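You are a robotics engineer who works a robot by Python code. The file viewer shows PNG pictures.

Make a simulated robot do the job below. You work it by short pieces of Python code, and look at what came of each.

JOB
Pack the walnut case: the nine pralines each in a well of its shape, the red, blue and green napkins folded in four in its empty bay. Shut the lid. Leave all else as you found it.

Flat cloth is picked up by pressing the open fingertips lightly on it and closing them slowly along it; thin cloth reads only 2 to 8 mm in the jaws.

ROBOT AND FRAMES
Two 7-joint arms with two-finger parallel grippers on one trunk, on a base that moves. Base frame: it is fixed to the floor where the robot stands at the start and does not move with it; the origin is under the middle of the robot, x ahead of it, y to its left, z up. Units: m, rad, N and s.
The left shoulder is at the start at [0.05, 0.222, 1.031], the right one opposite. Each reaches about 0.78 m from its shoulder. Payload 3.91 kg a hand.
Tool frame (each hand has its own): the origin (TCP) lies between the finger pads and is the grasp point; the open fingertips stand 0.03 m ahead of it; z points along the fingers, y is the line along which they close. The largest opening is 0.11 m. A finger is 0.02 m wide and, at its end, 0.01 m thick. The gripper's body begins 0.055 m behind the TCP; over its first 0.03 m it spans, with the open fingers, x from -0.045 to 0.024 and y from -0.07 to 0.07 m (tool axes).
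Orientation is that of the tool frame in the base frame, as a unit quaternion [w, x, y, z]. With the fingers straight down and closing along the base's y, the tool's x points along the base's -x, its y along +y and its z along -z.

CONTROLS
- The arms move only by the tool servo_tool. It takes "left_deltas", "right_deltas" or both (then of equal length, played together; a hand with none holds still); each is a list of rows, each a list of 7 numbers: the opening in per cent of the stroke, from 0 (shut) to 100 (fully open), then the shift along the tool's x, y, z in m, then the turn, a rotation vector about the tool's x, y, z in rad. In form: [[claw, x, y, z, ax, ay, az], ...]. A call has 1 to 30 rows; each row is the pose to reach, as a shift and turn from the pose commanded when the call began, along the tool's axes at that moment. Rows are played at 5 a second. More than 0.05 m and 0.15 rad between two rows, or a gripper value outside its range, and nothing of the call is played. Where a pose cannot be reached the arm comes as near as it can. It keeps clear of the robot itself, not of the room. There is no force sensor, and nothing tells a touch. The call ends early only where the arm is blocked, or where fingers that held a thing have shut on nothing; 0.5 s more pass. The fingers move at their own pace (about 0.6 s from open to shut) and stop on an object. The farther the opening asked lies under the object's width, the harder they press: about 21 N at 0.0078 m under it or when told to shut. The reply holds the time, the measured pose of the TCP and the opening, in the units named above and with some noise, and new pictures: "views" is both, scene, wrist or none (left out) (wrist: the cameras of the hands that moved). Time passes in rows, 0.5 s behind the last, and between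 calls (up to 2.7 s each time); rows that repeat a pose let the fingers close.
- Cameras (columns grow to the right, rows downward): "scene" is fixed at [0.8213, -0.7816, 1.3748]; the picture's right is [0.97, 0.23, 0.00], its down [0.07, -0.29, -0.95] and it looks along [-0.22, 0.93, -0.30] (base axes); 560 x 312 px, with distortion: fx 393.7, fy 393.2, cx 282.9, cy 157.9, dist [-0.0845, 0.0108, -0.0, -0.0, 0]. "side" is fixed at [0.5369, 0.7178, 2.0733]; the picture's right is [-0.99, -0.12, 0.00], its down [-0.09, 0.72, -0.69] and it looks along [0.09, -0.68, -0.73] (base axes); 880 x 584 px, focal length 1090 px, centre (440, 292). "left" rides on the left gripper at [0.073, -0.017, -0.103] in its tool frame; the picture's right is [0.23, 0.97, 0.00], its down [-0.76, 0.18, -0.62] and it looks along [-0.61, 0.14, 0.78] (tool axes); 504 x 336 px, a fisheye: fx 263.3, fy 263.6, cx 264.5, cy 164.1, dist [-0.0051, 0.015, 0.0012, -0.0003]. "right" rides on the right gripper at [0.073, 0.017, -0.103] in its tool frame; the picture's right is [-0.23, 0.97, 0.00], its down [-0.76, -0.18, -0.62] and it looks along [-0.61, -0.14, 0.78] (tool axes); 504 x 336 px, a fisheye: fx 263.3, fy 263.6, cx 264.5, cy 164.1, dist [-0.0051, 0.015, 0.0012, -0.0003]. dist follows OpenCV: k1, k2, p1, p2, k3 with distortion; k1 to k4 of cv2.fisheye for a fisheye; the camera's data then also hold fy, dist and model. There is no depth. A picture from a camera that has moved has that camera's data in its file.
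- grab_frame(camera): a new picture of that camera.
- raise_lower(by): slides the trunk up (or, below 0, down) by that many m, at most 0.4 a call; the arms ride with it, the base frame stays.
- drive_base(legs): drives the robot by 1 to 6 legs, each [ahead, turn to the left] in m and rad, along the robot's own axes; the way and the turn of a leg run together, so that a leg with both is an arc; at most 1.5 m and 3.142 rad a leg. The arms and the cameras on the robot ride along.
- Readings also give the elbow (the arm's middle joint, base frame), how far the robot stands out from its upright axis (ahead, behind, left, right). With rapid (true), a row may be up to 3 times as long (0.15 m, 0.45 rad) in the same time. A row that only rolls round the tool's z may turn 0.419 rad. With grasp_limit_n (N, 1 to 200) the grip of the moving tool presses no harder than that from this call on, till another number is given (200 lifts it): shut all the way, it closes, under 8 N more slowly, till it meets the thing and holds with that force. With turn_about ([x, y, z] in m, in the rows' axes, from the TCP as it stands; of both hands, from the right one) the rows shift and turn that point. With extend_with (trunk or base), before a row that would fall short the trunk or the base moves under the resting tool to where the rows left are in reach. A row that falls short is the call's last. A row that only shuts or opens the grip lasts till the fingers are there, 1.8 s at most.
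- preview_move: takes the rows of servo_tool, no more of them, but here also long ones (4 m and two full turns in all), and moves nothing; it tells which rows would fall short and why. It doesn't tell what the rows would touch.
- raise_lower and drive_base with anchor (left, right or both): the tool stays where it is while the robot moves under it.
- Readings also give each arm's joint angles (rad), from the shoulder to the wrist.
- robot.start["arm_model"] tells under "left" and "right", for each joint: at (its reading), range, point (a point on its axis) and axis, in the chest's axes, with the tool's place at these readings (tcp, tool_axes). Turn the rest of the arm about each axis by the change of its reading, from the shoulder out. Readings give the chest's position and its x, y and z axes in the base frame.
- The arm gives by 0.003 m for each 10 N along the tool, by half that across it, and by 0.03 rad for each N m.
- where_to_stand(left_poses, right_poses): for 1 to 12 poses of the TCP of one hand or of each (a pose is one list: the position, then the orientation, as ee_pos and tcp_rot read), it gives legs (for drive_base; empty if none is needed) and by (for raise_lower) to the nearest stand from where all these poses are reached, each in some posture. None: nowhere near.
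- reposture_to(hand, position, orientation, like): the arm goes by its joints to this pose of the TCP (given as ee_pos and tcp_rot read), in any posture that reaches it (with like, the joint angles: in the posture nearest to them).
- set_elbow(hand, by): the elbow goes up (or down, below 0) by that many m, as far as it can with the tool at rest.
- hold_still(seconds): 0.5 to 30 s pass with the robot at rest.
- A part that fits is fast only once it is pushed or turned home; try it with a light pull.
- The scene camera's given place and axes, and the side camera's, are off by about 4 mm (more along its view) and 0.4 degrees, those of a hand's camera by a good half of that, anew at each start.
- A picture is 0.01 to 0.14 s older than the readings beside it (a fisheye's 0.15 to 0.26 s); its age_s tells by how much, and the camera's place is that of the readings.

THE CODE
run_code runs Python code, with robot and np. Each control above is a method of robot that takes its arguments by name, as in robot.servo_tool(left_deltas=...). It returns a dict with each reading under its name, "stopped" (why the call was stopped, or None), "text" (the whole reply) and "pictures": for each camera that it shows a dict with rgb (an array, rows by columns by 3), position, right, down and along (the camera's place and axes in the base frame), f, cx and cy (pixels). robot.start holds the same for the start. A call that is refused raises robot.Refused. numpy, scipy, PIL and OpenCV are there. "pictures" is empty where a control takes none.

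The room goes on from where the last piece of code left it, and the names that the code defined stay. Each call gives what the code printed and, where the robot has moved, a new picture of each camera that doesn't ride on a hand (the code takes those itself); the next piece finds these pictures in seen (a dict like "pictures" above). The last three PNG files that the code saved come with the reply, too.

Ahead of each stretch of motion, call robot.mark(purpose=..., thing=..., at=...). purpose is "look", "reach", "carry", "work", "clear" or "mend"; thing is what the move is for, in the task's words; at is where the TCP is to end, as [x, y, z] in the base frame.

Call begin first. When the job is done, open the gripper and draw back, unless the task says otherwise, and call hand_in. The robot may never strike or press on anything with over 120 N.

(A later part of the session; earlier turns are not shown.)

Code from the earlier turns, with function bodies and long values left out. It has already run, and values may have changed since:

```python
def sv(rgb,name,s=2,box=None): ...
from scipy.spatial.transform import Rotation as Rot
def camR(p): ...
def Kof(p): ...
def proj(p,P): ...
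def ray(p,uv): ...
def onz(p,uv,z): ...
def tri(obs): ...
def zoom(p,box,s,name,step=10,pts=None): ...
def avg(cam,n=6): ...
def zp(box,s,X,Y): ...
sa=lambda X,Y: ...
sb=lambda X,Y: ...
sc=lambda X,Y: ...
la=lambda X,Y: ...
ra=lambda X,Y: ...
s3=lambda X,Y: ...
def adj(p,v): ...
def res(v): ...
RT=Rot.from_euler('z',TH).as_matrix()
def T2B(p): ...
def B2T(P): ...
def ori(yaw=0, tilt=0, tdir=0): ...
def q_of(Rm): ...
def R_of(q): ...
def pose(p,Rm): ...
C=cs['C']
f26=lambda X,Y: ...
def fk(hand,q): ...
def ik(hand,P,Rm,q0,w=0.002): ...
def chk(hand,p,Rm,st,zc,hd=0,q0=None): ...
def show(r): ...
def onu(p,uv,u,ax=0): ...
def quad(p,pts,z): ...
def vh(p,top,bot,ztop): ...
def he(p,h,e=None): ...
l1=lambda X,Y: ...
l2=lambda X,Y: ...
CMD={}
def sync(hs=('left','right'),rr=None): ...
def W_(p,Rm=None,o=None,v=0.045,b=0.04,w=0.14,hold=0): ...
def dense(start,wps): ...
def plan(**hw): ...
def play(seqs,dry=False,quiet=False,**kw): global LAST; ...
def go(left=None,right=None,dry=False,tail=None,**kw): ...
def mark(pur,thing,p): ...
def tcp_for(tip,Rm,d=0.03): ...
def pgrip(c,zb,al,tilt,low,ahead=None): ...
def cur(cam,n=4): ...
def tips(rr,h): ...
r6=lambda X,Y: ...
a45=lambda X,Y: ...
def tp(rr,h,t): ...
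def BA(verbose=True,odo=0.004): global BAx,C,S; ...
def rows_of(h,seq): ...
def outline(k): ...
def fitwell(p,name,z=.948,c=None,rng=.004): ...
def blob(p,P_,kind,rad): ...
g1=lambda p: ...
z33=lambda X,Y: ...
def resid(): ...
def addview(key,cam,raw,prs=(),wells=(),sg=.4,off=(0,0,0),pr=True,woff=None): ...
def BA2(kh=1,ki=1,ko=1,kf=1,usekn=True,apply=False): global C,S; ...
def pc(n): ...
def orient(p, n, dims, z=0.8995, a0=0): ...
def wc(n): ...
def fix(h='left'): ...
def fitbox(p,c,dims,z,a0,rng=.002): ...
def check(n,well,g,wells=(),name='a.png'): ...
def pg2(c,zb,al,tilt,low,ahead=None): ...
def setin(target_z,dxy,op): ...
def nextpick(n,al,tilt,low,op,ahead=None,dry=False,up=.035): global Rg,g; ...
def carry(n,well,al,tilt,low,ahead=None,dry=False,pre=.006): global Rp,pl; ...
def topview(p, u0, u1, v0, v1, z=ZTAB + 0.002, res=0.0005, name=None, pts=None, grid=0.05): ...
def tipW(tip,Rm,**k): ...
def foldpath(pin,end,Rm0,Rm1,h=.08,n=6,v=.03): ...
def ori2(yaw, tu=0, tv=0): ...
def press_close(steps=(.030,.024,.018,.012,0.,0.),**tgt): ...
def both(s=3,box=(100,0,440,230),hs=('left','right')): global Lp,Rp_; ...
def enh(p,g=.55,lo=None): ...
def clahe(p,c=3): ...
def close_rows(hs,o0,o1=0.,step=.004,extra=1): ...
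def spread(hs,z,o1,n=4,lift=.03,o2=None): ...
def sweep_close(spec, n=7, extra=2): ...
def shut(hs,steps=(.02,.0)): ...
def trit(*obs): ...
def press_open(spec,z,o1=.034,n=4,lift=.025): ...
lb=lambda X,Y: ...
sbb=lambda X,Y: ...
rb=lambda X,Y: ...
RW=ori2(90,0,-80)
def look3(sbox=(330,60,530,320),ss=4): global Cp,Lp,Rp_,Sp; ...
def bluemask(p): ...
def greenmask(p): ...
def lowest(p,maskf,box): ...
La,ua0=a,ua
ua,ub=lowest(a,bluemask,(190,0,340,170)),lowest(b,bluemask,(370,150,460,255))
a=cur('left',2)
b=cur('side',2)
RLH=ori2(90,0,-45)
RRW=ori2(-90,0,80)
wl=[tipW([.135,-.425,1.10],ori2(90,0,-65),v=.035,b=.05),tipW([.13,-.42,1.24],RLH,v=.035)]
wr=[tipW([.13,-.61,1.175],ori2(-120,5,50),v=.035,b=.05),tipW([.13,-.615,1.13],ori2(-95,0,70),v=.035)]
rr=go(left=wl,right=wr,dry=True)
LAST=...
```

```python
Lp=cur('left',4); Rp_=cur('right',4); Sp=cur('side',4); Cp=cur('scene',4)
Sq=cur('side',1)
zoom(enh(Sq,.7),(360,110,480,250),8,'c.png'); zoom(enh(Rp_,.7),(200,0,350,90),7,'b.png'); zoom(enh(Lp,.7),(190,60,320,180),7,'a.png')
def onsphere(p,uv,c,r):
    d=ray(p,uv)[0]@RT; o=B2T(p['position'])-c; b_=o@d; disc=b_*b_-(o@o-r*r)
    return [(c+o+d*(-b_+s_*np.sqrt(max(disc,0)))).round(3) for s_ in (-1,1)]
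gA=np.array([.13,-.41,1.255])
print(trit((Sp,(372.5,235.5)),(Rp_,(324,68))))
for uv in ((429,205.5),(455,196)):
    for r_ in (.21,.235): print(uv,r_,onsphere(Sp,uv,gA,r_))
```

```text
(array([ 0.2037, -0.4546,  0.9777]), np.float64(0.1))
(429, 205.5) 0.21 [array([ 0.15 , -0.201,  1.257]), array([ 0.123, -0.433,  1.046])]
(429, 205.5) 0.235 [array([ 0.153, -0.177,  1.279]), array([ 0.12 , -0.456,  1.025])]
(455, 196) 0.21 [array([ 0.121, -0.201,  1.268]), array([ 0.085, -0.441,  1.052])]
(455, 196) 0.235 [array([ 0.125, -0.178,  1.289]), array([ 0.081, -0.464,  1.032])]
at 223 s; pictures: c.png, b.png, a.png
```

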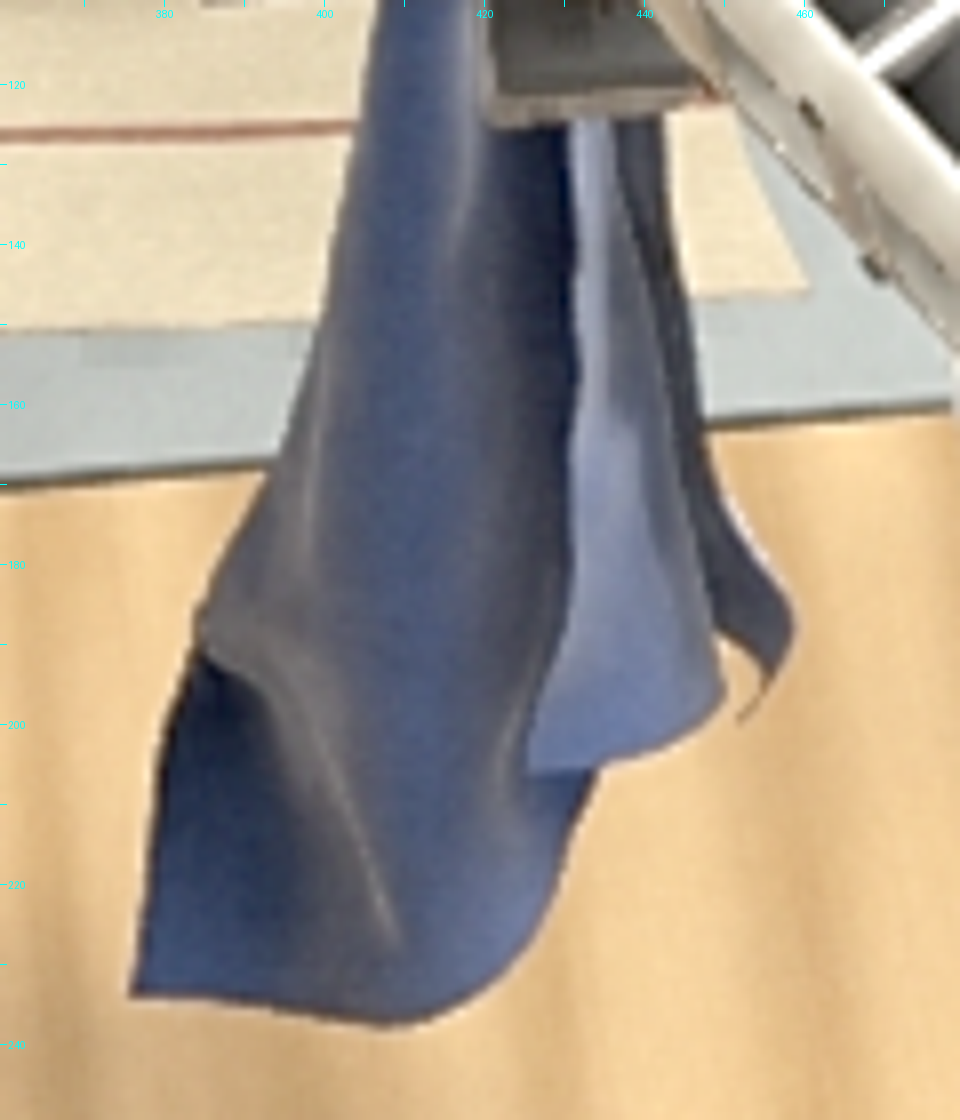

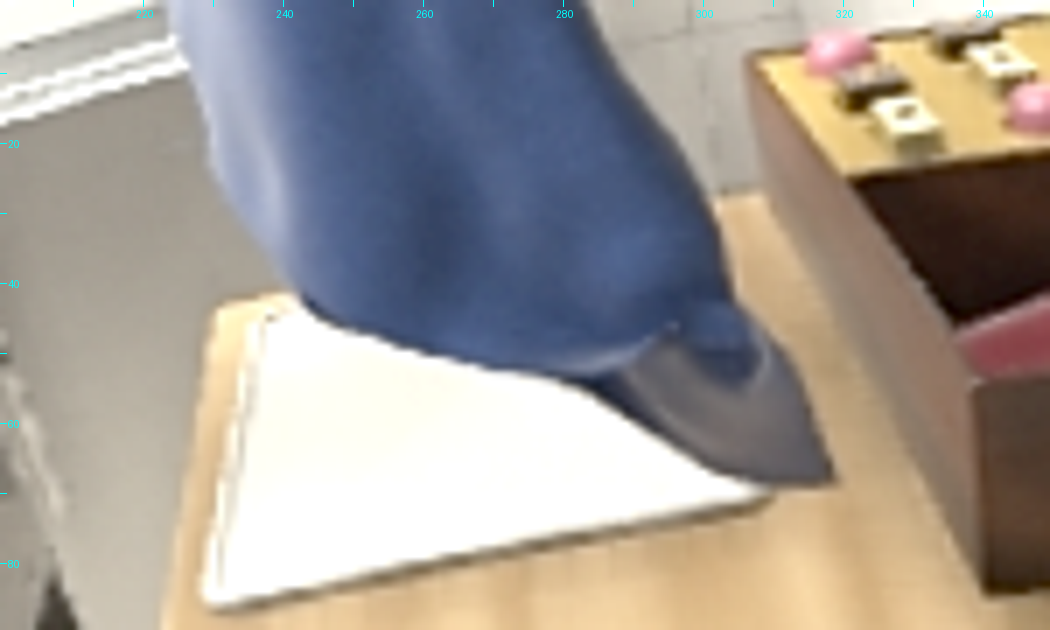

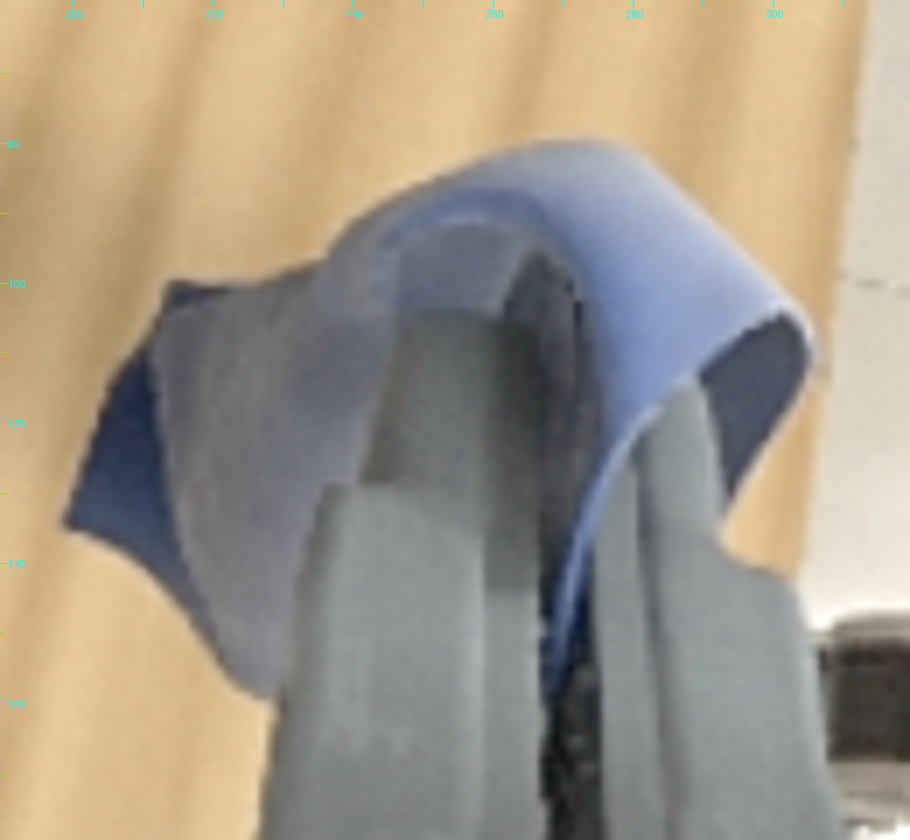

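```python
wl=[tipW([.115,-.42,1.24],ori2(170,0,-25),v=.03),tipW([.11,-.42,1.24],ori2(255,0,-20),v=.03)]
wr=[tipW([.14,-.64,1.075],RRW,v=.03),tipW([.15,-.60,1.07],ori2(-90,0,88),v=.03)]
rr=go(left=wl,right=wr,dry=True)
if 'every row' in rr['text']:
    go(left=wl,right=wr,tail=[{'left':0.,'right':.06}]*3)
    Lp=cur('left',1); Rp_=cur('right',1); Sp=cur('side',1); Cp=cur('scene',1)
    zoom(enh(Sp,.7),(360,90,520,280),6,'c.png'); zoom(enh(Cp,.7),(160,110,330,312),5,'a.png',step=20); zoom(enh(Rp_,.7),(140,0,380,160),4.6,'b.png',step=20)
```

```text
22 rows; every row is in reach
left 25 rows -> [ 0.1099 -0.4094  1.2691] err mm [-0.1  0.4  0.9] deg [ 0.1 -0.1 -0.1] open 0.0019 q [ 2.59  0.3  -2.13  1.62 -0.41  1.19  2.2 ] t 227.9
right 25 rows -> [ 0.1495 -0.6298  1.0716] err mm [-0.5  0.2  0.6] deg [-0. -0.  0.] open 0.0609 q [ 1.28  1.27 -1.69  1.64  0.02  1.16 -1.98] t 227.9
at 229 s; pictures: scene, side, c.png, a.png, b.png
```

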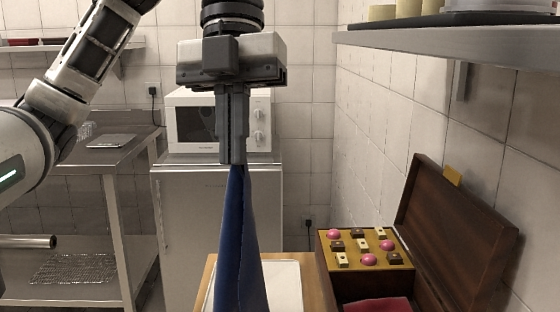

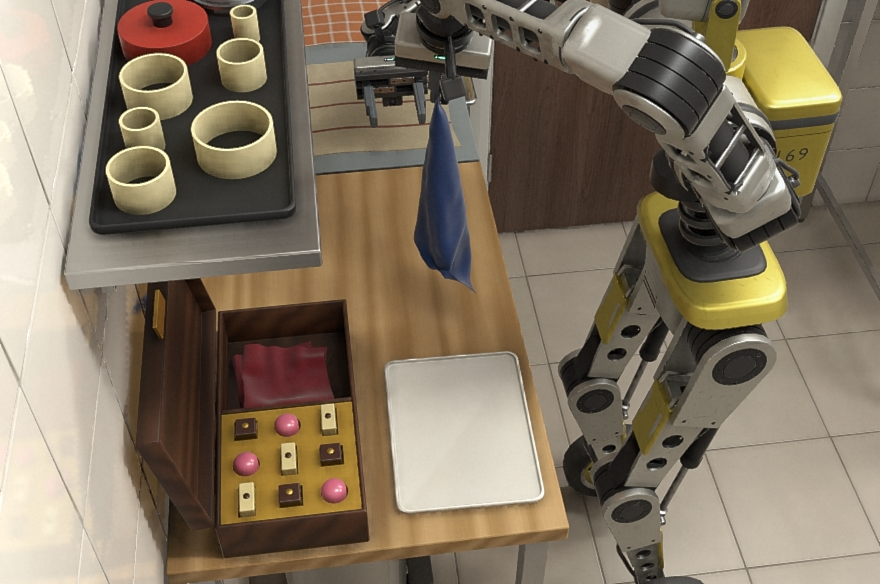

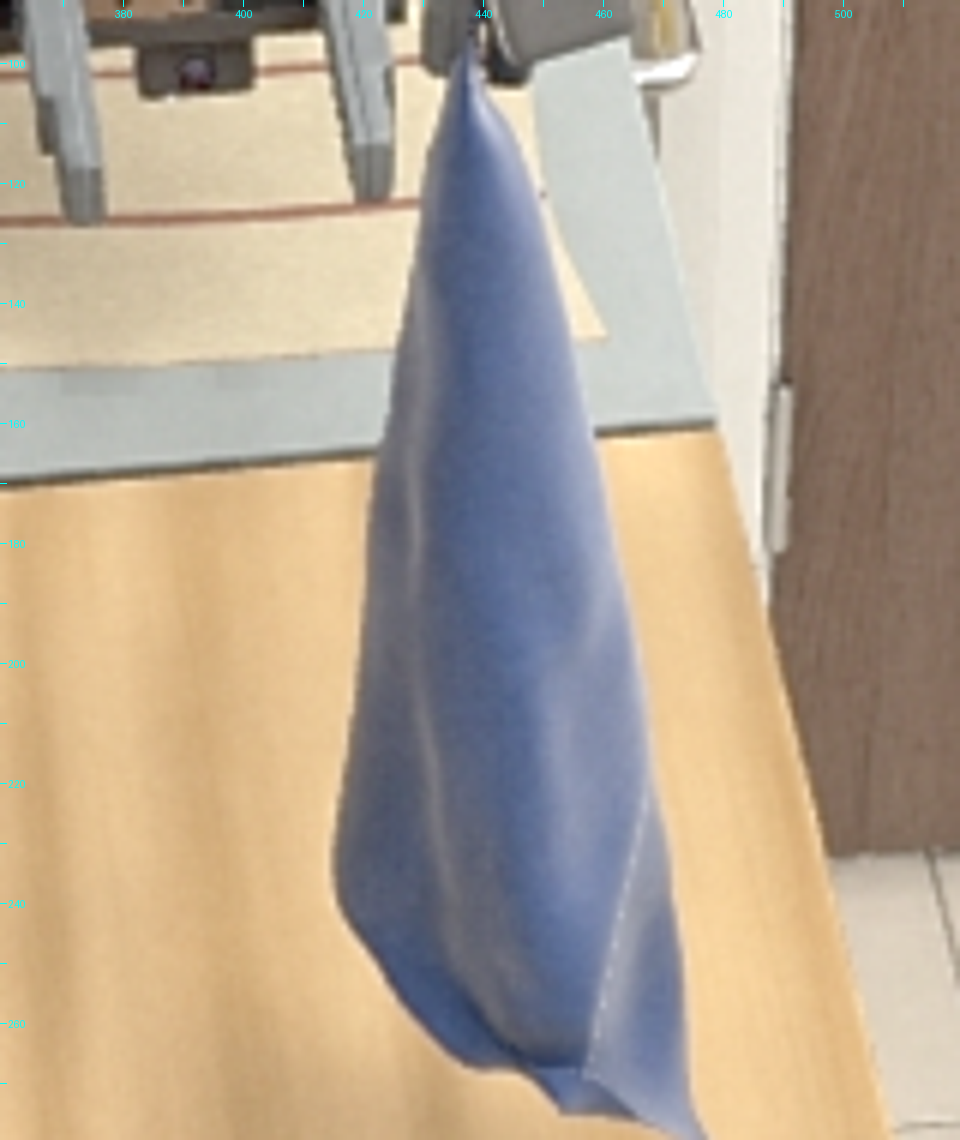

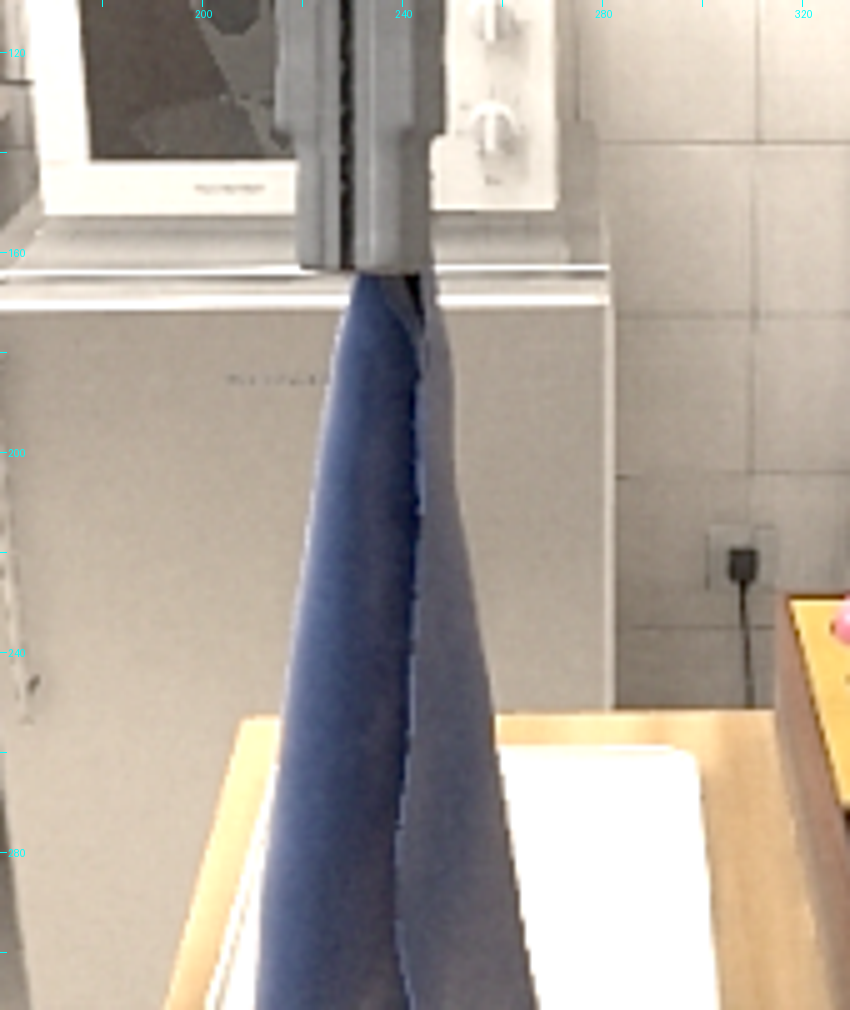

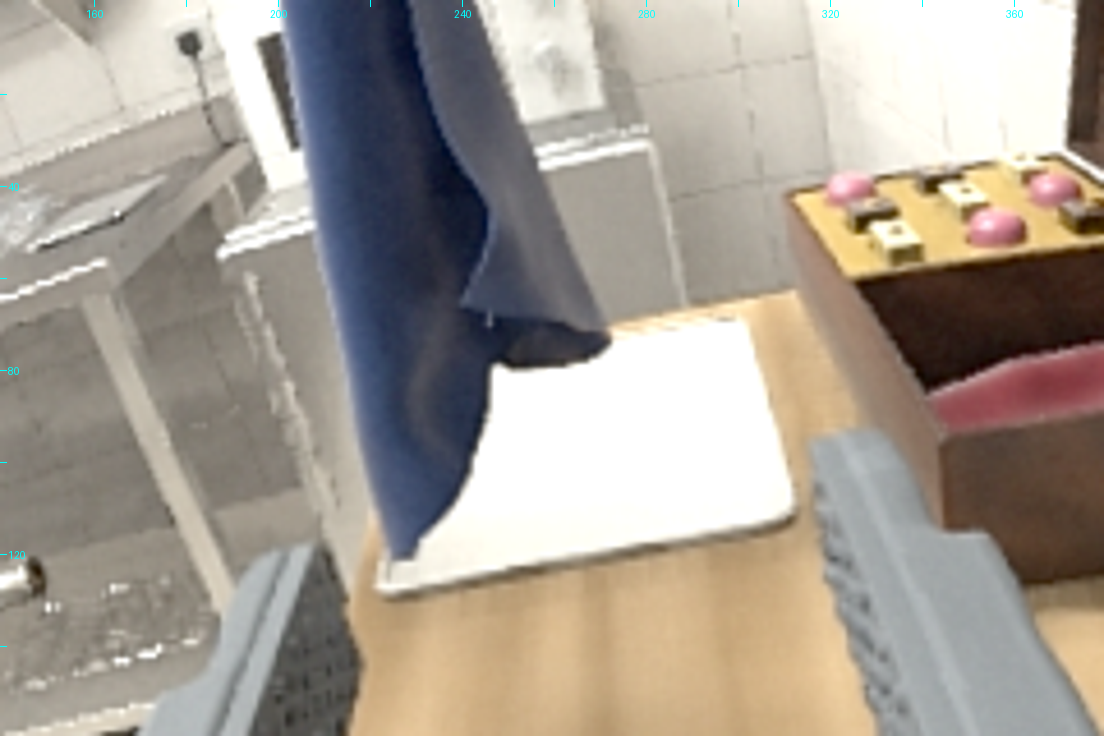

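```python
Rp_=cur('right',4); Cp=cur('scene',4); Sp=cur('side',2); Lp=cur('left',2)
print(np.abs(cur('right',1)['rgb'].astype(float)-Rp_['rgb'])[0:120,200:280].mean())
pts=[];ptc=[]
for v_ in (-.46,-.44,-.42,-.40):
    for uv in ((229,2),(236,28),(245,43),(240,65.5)):
        X=onu(Rp_,uv,v_,1)[0]; print(uv,X.round(3)); ptc.append(proj(C,T2B(X))[0])
zoom(enh(Rp_,.6),(195,0,295,130),8,'b.png'); zoom(enh(Cp,.7),(190,200,290,312),8,'a.png',pts=ptc); zoom(enh(Lp,.7),(170,0,370,200),4,'c.png')
```

```text
8.581701388888888
(229, 2) [ 0.127 -0.46   1.13 ]
(236, 28) [ 0.127 -0.46   1.102]
(245, 43) [ 0.131 -0.46   1.084]
(240, 65.5) [ 0.12  -0.46   1.061]
(229, 2) [ 0.125 -0.44   1.129]
(236, 28) [ 0.124 -0.44   1.099]
(245, 43) [ 0.129 -0.44   1.079]
(240, 65.5) [ 0.116 -0.44   1.055]
(229, 2) [ 0.122 -0.42   1.128]
(236, 28) [ 0.121 -0.42   1.095]
(245, 43) [ 0.126 -0.42   1.075]
(240, 65.5) [ 0.113 -0.42   1.048]
(229, 2) [ 0.119 -0.4    1.126]
(236, 28) [ 0.118 -0.4    1.092]
(245, 43) [ 0.124 -0.4    1.07 ]
(240, 65.5) [ 0.11  -0.4    1.042]
at 232 s; pictures: b.png, a.png, c.png
```

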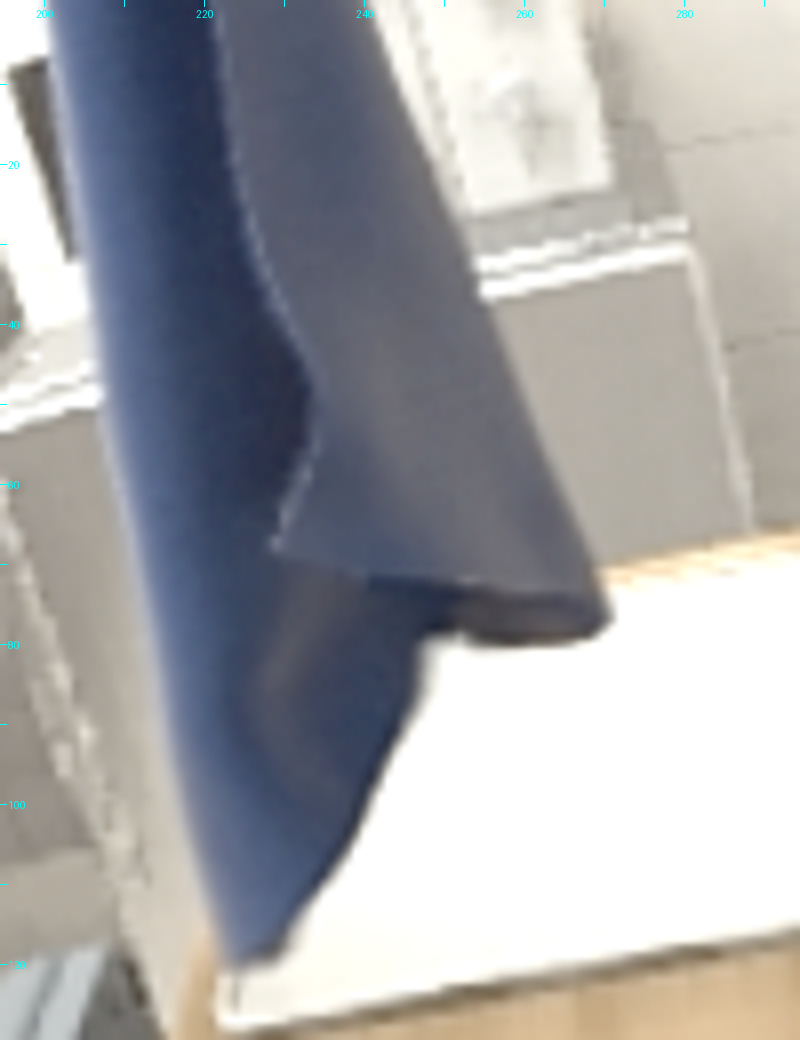

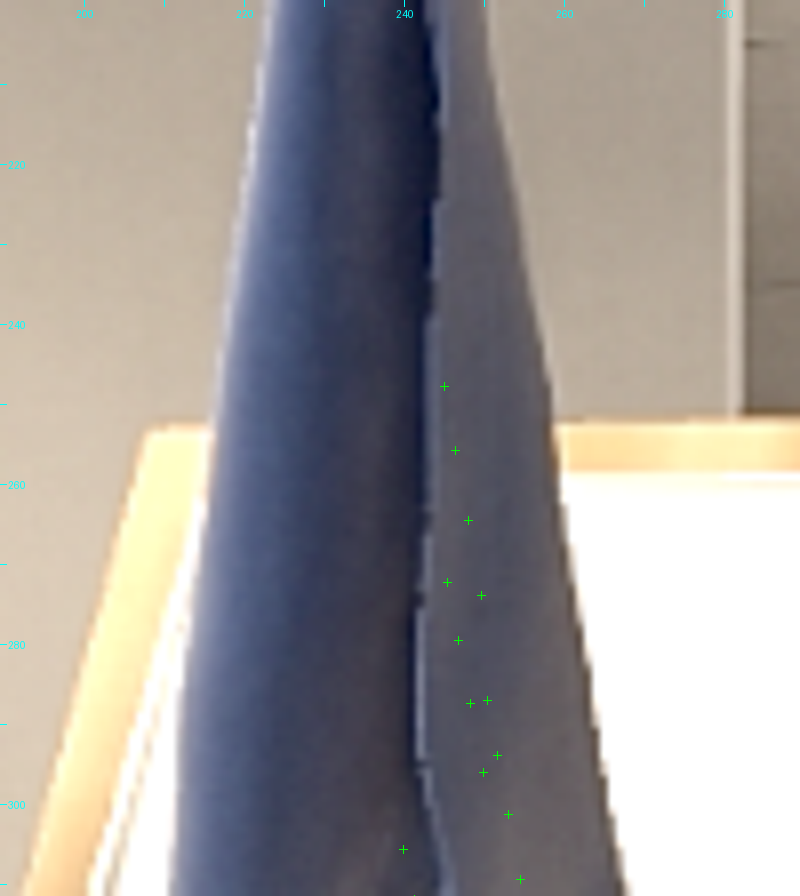

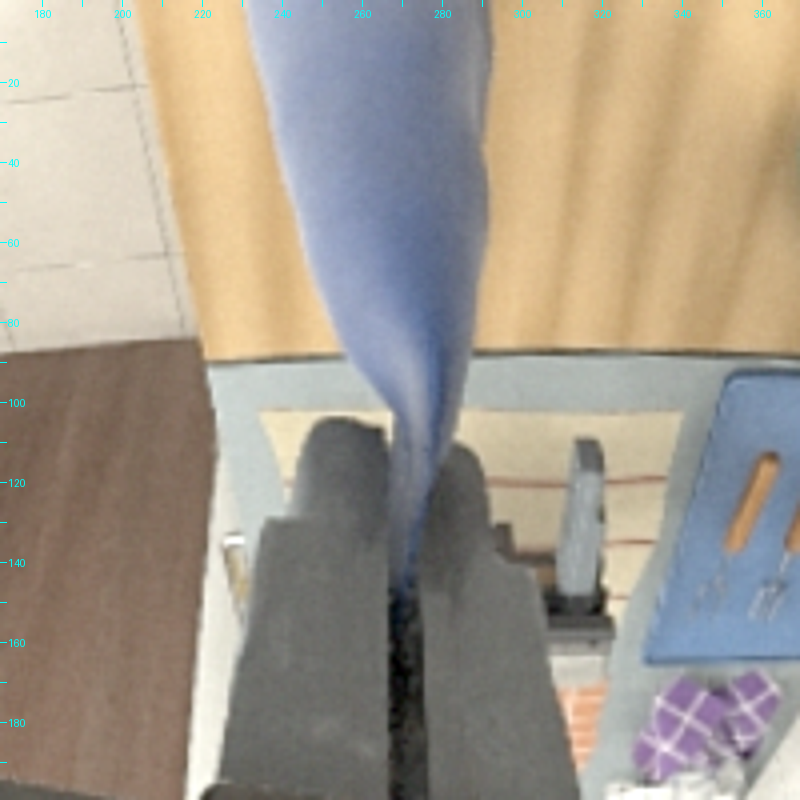

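```python
pr=cur('right',3); ps=cur('side',3); pc=cur('scene',3)
from PIL import Image
Image.fromarray(pr['rgb'].astype(np.uint8)).resize((1008,672),Image.BICUBIC).save('r.png')
Image.fromarray(ps['rgb'].astype(np.uint8)).save('s.png')
Image.fromarray(pc['rgb'].astype(np.uint8)).resize((1120,624),Image.BICUBIC).save('c.png')
```

```text
at 232 s; pictures: r.png, s.png, c.png
```

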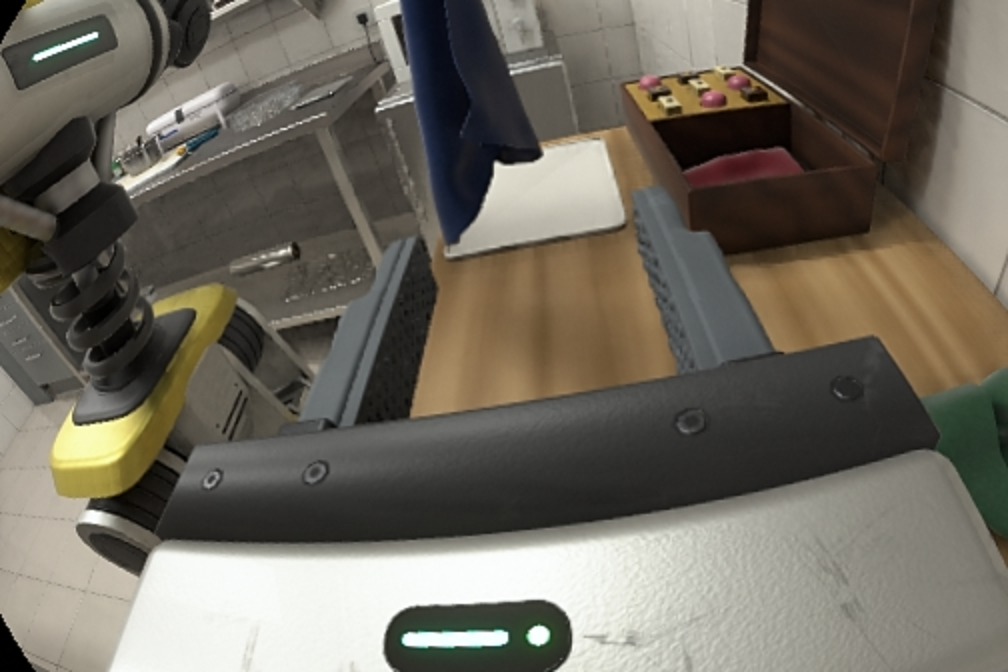

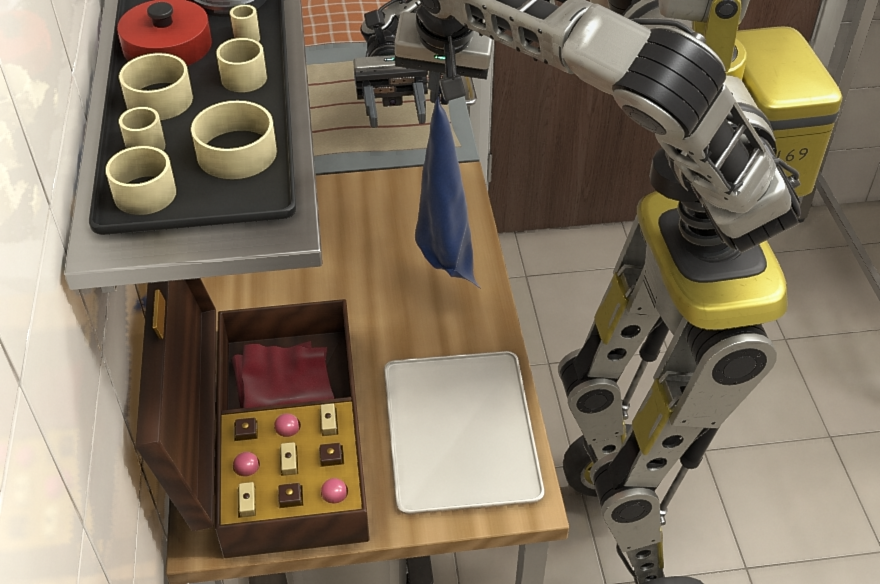

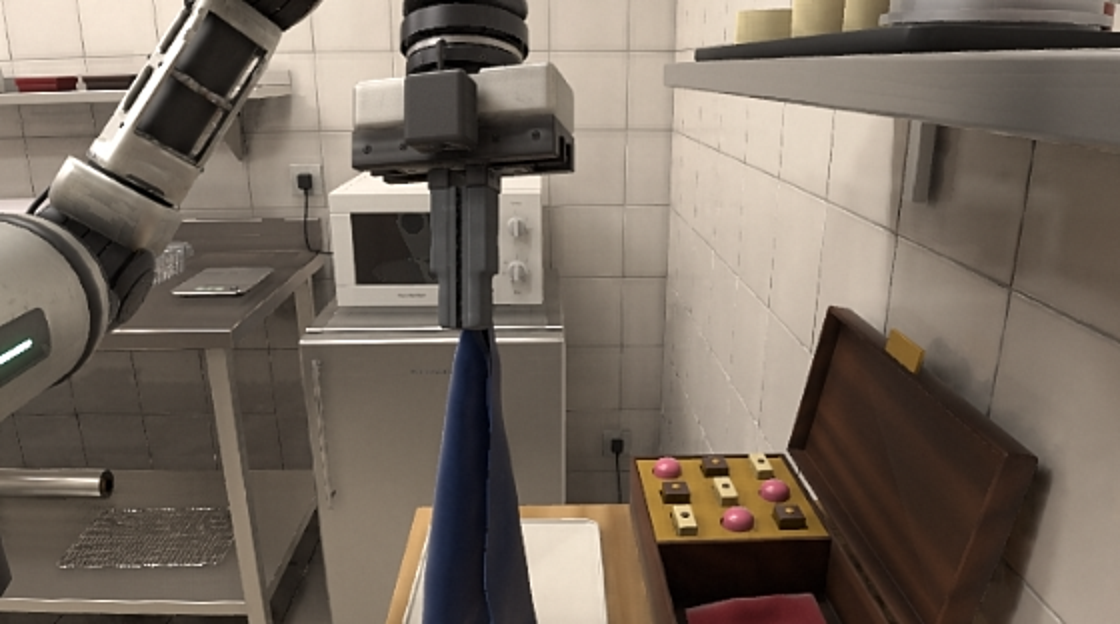

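```python
pr=cur('right',6); pl=cur('left',6); ps=cur('side',6)
def gam(rgb,g=.55): return (255*(rgb/255.)**g).astype(np.uint8)
zoom(gam(pr['rgb']),(180,0,310,135),7,'r.png')
zoom(gam(ps['rgb']),(390,90,510,300),4.5,'s.png')
zoom(gam(pl['rgb']),(150,40,400,260),4,'l.png')
print(CMD['left'],CMD['right'])
print(B2T(pr['position']),B2T(pl['position']))
```

```text
(array([ 0.11      , -0.4097394 ,  1.26819078]), array([[ 0.0191945 ,  0.99601648,  0.08707899],
       [ 0.94365768,  0.01073102, -0.33074919],
       [-0.33036609,  0.08852133, -0.93969262]]), 0.0) (array([ 0.15      , -0.62998172,  1.07104698]), array([[-8.88547985e-03,  9.67045939e-01, -2.54446852e-01],
       [ 3.37494166e-02,  2.54601948e-01,  9.66456841e-01],
       [ 9.99390827e-01,  1.66533454e-16, -3.48994967e-02]]), 0.06)
[ 0.16532596 -0.73059959  1.14688122] [ 0.11268701 -0.30967804  1.33664773]
at 232 s; pictures: r.png, s.png, l.png
```

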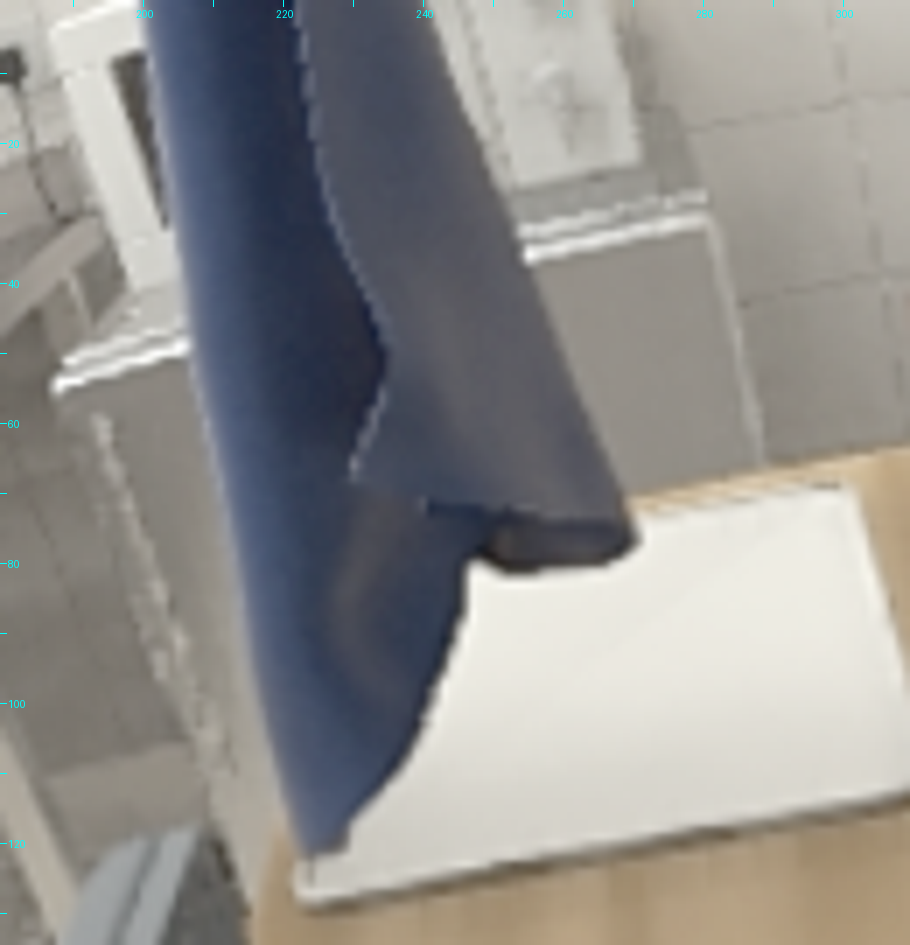

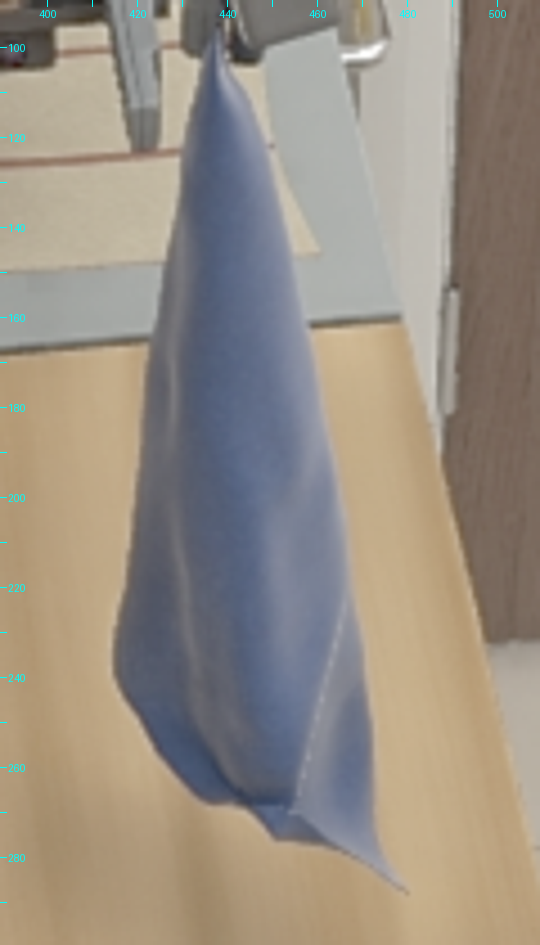

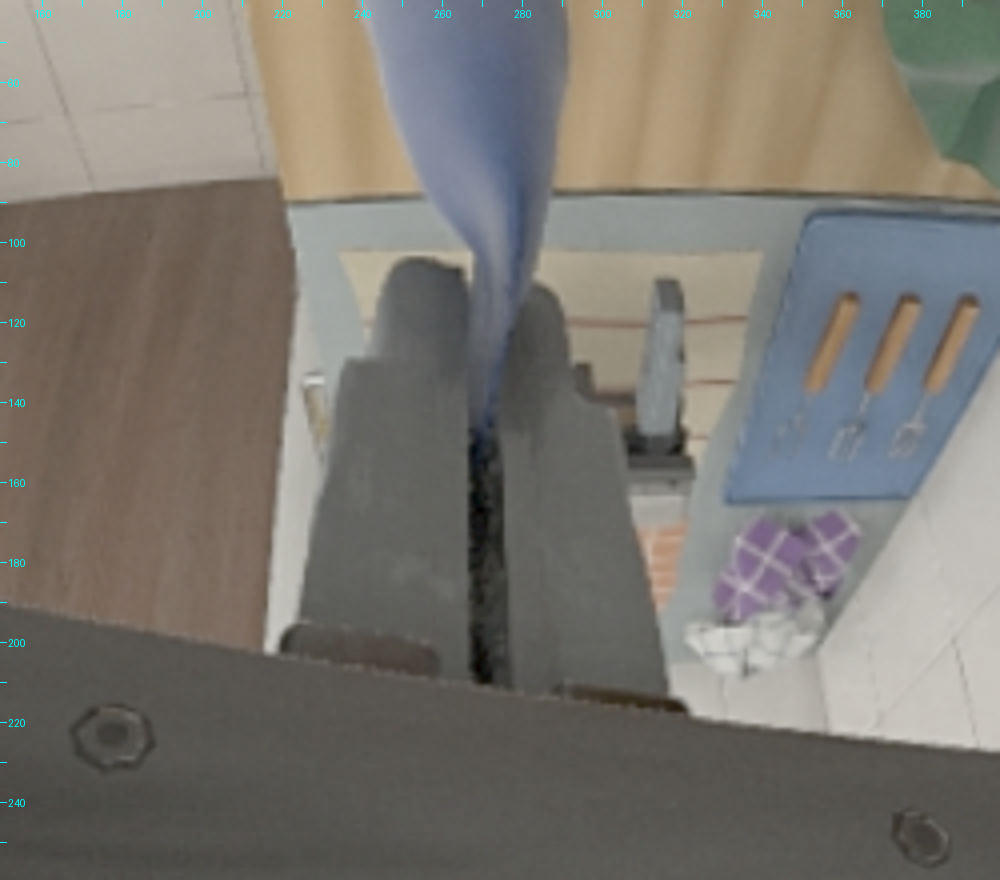

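```python
for a in [(225,121),(229.5,68),(270,77),(240,71),(246,80),(240,102)]:
    for b in [(480,288),(455,270),(415,238),(433,267),(451,276)]:
        X,e=trit((pr,a),(ps,b))
        if e<6: print(a,b,X,e)
for v in (-.46,-.44,-.42,-.40,-.38):
    print(v,[onu(pr,np.array([a],float),v,1)[0].round(3) for a in [(229.5,68),(270,77),(234,50),(225,121)]])
pc=cur('scene',6)
zoom(gam(pc['rgb']),(190,150,290,312),6,'c.png')
Image.fromarray(gam(pl['rgb'])).resize((1008,672),Image.BICUBIC).save('l.png')
```

```text
(225, 121) (480, 288) [ 0.0562 -0.363   0.9436] 1.8
(229.5, 68) (480, 288) [ 0.0723 -0.2988  1.0102] 1.2
(270, 77) (415, 238) [ 0.1455 -0.401   1.0167] 1.0
(270, 77) (433, 267) [ 0.1342 -0.3562  1.    ] 5.0
(240, 71) (455, 270) [ 0.0979 -0.3361  1.0122] 1.0
(240, 71) (451, 276) [ 0.1006 -0.3295  1.0092] 3.8
(246, 80) (455, 270) [ 0.1005 -0.3468  0.9998] 2.0
(246, 80) (451, 276) [ 0.1032 -0.3403  0.9965] 0.7
(240, 102) (455, 270) [ 0.0915 -0.3721  0.9755] 1.7
(240, 102) (451, 276) [ 0.0942 -0.3659  0.9719] 4.4
-0.46 [array([ 0.108, -0.46 ,  1.061]), array([ 0.148, -0.46 ,  1.04 ]), array([ 0.118, -0.46 ,  1.079]), array([ 0.083, -0.46 ,  0.998])]
-0.44 [array([ 0.104, -0.44 ,  1.055]), array([ 0.147, -0.44 ,  1.032]), array([ 0.115, -0.44 ,  1.074]), array([ 0.077, -0.44 ,  0.987])]
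-0.42 [array([ 0.1  , -0.42 ,  1.048]), array([ 0.145, -0.42 ,  1.024]), array([ 0.111, -0.42 ,  1.069]), array([ 0.071, -0.42 ,  0.976])]
-0.4 [array([ 0.095, -0.4  ,  1.042]), array([ 0.144, -0.4  ,  1.016]), array([ 0.108, -0.4  ,  1.064]), array([ 0.065, -0.4  ,  0.965])]
-0.38 [array([ 0.091, -0.38 ,  1.036]), array([ 0.143, -0.38 ,  1.009]), array([ 0.105, -0.38 ,  1.059]), array([ 0.059, -0.38 ,  0.954])]
at 232 s; pictures: c.png, l.png
```

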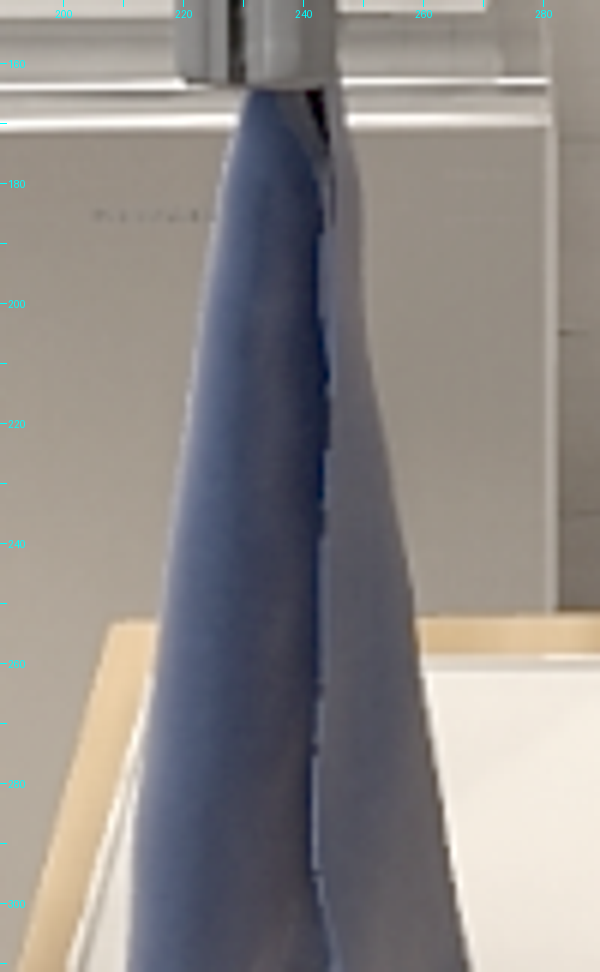

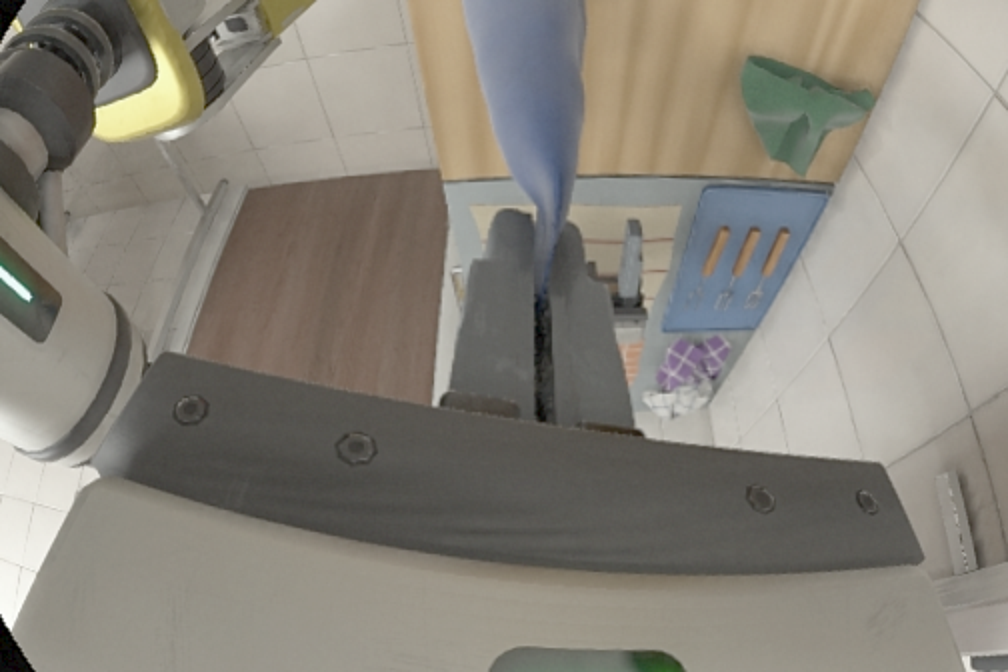

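```python
def Rz(d): return Rot.from_euler('z',d,degrees=True).as_matrix()
pr0=pr
Rh=lambda h,t=88: Rz(h-90)@ori2(-90,0,t)
print([ (j['range']) for j in robot.start['arm_model']['left']['joints']] if 'joints' in robot.start['arm_model']['left'] else robot.start['arm_model']['left'].keys())
wp=[tipW((0.065,-0.515,1.06),Rh(66),o=.05,v=.03)]
r=go(right=wp,dry=True)
```

```text
dict_keys(['at', 'range', 'point', 'axis', 'slides', 'tcp', 'tool_axes'])
6 rows; every row is in reach
at 232 s; pictures: scene, side
```

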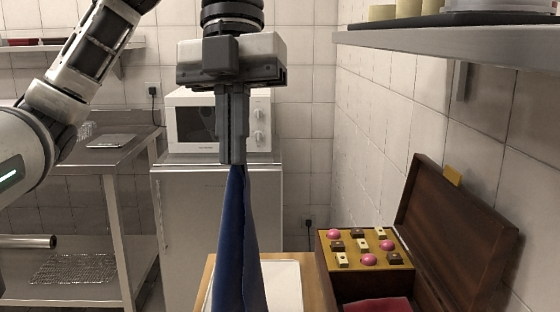

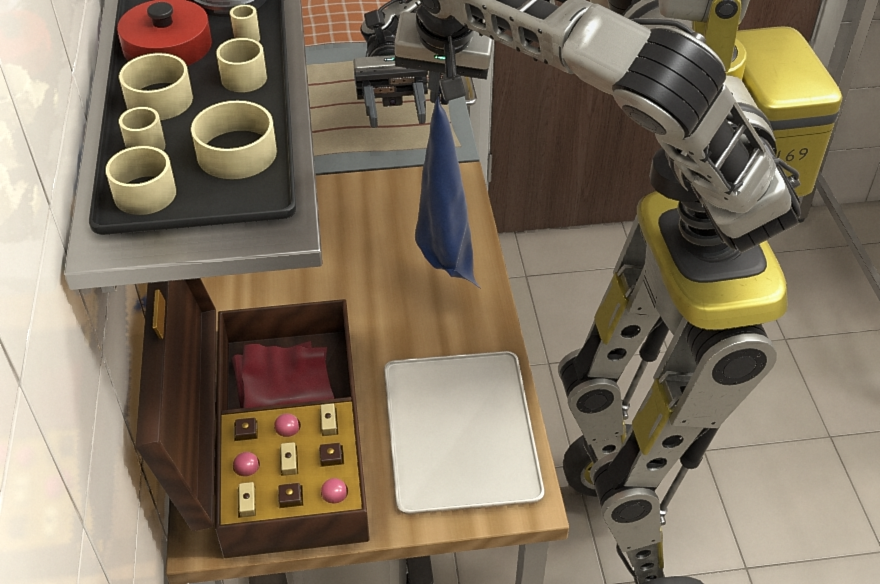

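```python
print(robot.start['arm_model']['left']['range'])
mark('reach','blue napkin',(0.065,-0.515,1.06))
r=go(right=wp)
pr1=cur('right',5); pr1=cur('right',5)
Image.fromarray(gam(pr1['rgb'])).resize((1008,672),Image.BICUBIC).save('r.png')
print(proj(pr1,T2B(np.array([[0.104,-0.44,1.055],[.1,-.42,1.048],[.095,-.40,1.042],[.091,-.38,1.036]]))))
```

```text
[[-1.15192, 2.96706], [-0.40143, 2.56563], [-2.56563, 2.56563], [0.03491, 2.51327], [-2.86234, 2.86234], [-2.00713, 2.00713], [-3.00197, 3.00197]]
right 6 rows -> [ 0.052  -0.5419  1.0615] err mm [-0.8  0.5  0.5] deg [0.1 0.  0.1] open 0.0509 q [ 0.94  1.49 -1.64  2.39  0.75  0.39 -2.92] t 233.9
[[273.524984    72.47985066]
 [262.10384468  75.65900301]
 [251.17433506  77.94584157]
 [242.53643515  79.67724275]]
at 234 s; pictures: scene, side, r.png
```

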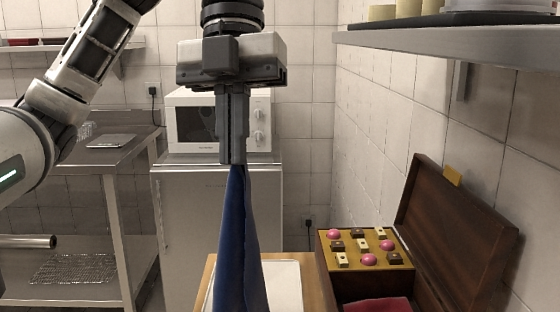

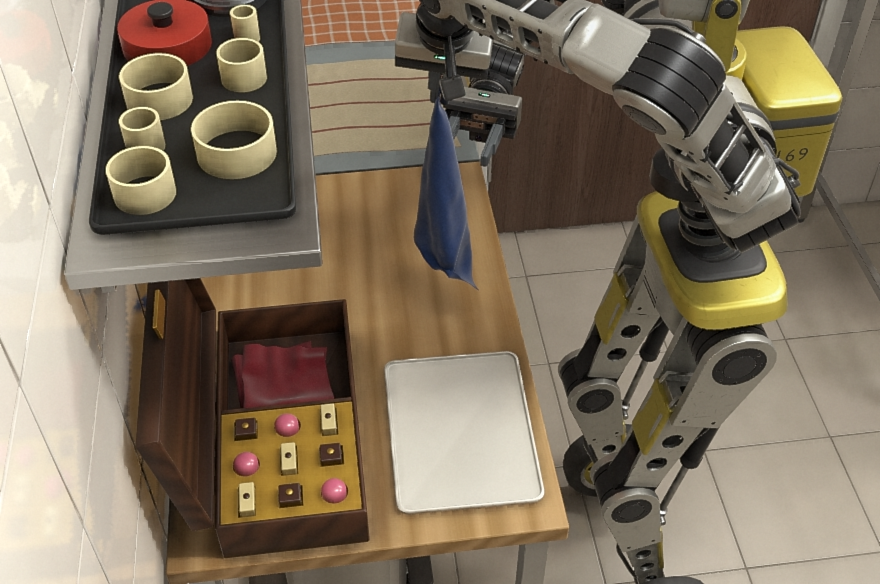

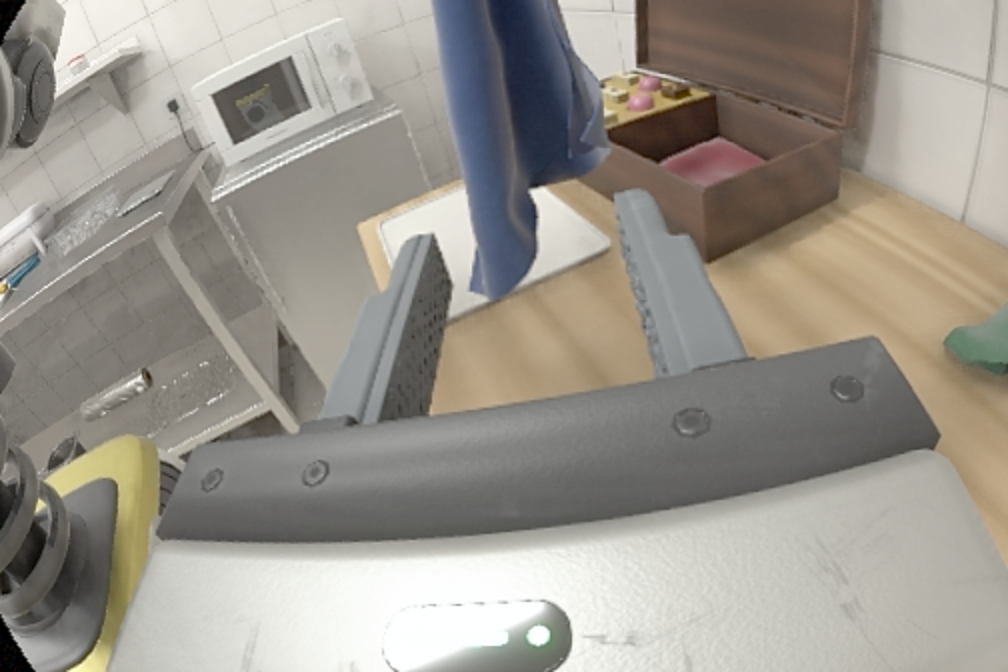

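```python
pr1=cur('right',8); ps1=cur('side',4)
zoom(gam(pr1['rgb']),(205,0,325,155),6.5,'r.png')
zoom(gam(ps1['rgb']),(390,90,510,300),4.5,'s.png')
print(trit((pr0,(229.5,68)),(pr1,(284.5,79))))
print(trit((pr0,(234,50)),(pr1,(287,45))))
print(trit((pr0,(270,77)),(pr1,(304,76))))
print(LAST['text'][:1500])
```

```text
(array([ 0.1062, -0.4554,  1.056 ]), np.float64(4.1))
(array([ 0.1169, -0.4506,  1.0776]), np.float64(0.6))
(array([ 0.1456, -0.4162,  1.0263]), np.float64(3.1))
time_s: 233.9
left_ee_pos: [0.6806, -0.3927, 1.2689]
left_tcp_rot: [0.15, 0.699, 0.694, -0.086]
left_opening: 0.0019
left_joint angles: [2.59, 0.3, -2.126, 1.623, -0.407, 1.187, 2.199]
left_elbow: [0.434, -0.156, 1.462]
right_ee_pos: [0.6583, -0.5355, 1.0615]
right_tcp_rot: [-0.451, 0.548, 0.466, 0.529]
right_opening: 0.0509
right_joint angles: [0.941, 1.491, -1.637, 2.389, 0.75, 0.391, -2.918]
right_elbow: [0.546, -0.97, 1.194]
right joints allow a turn about the tool's z of: [6.109, 0.0]
trunk travel left (down, up): [-0.463, 0.019]
robot x, y, heading: [0.317, -0.496, 0.292]
stands out: [0.44, 0.29, 0.36, 0.58]
chest position: [0.3167, -0.4985, 1.221]
chest axes: [[0.9578, 0.2874, -0.0001], [-0.2874, 0.9578, 0.0], [0.0001, 0.0, 1.0]]
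at 234 s; pictures: r.png, s.png
```

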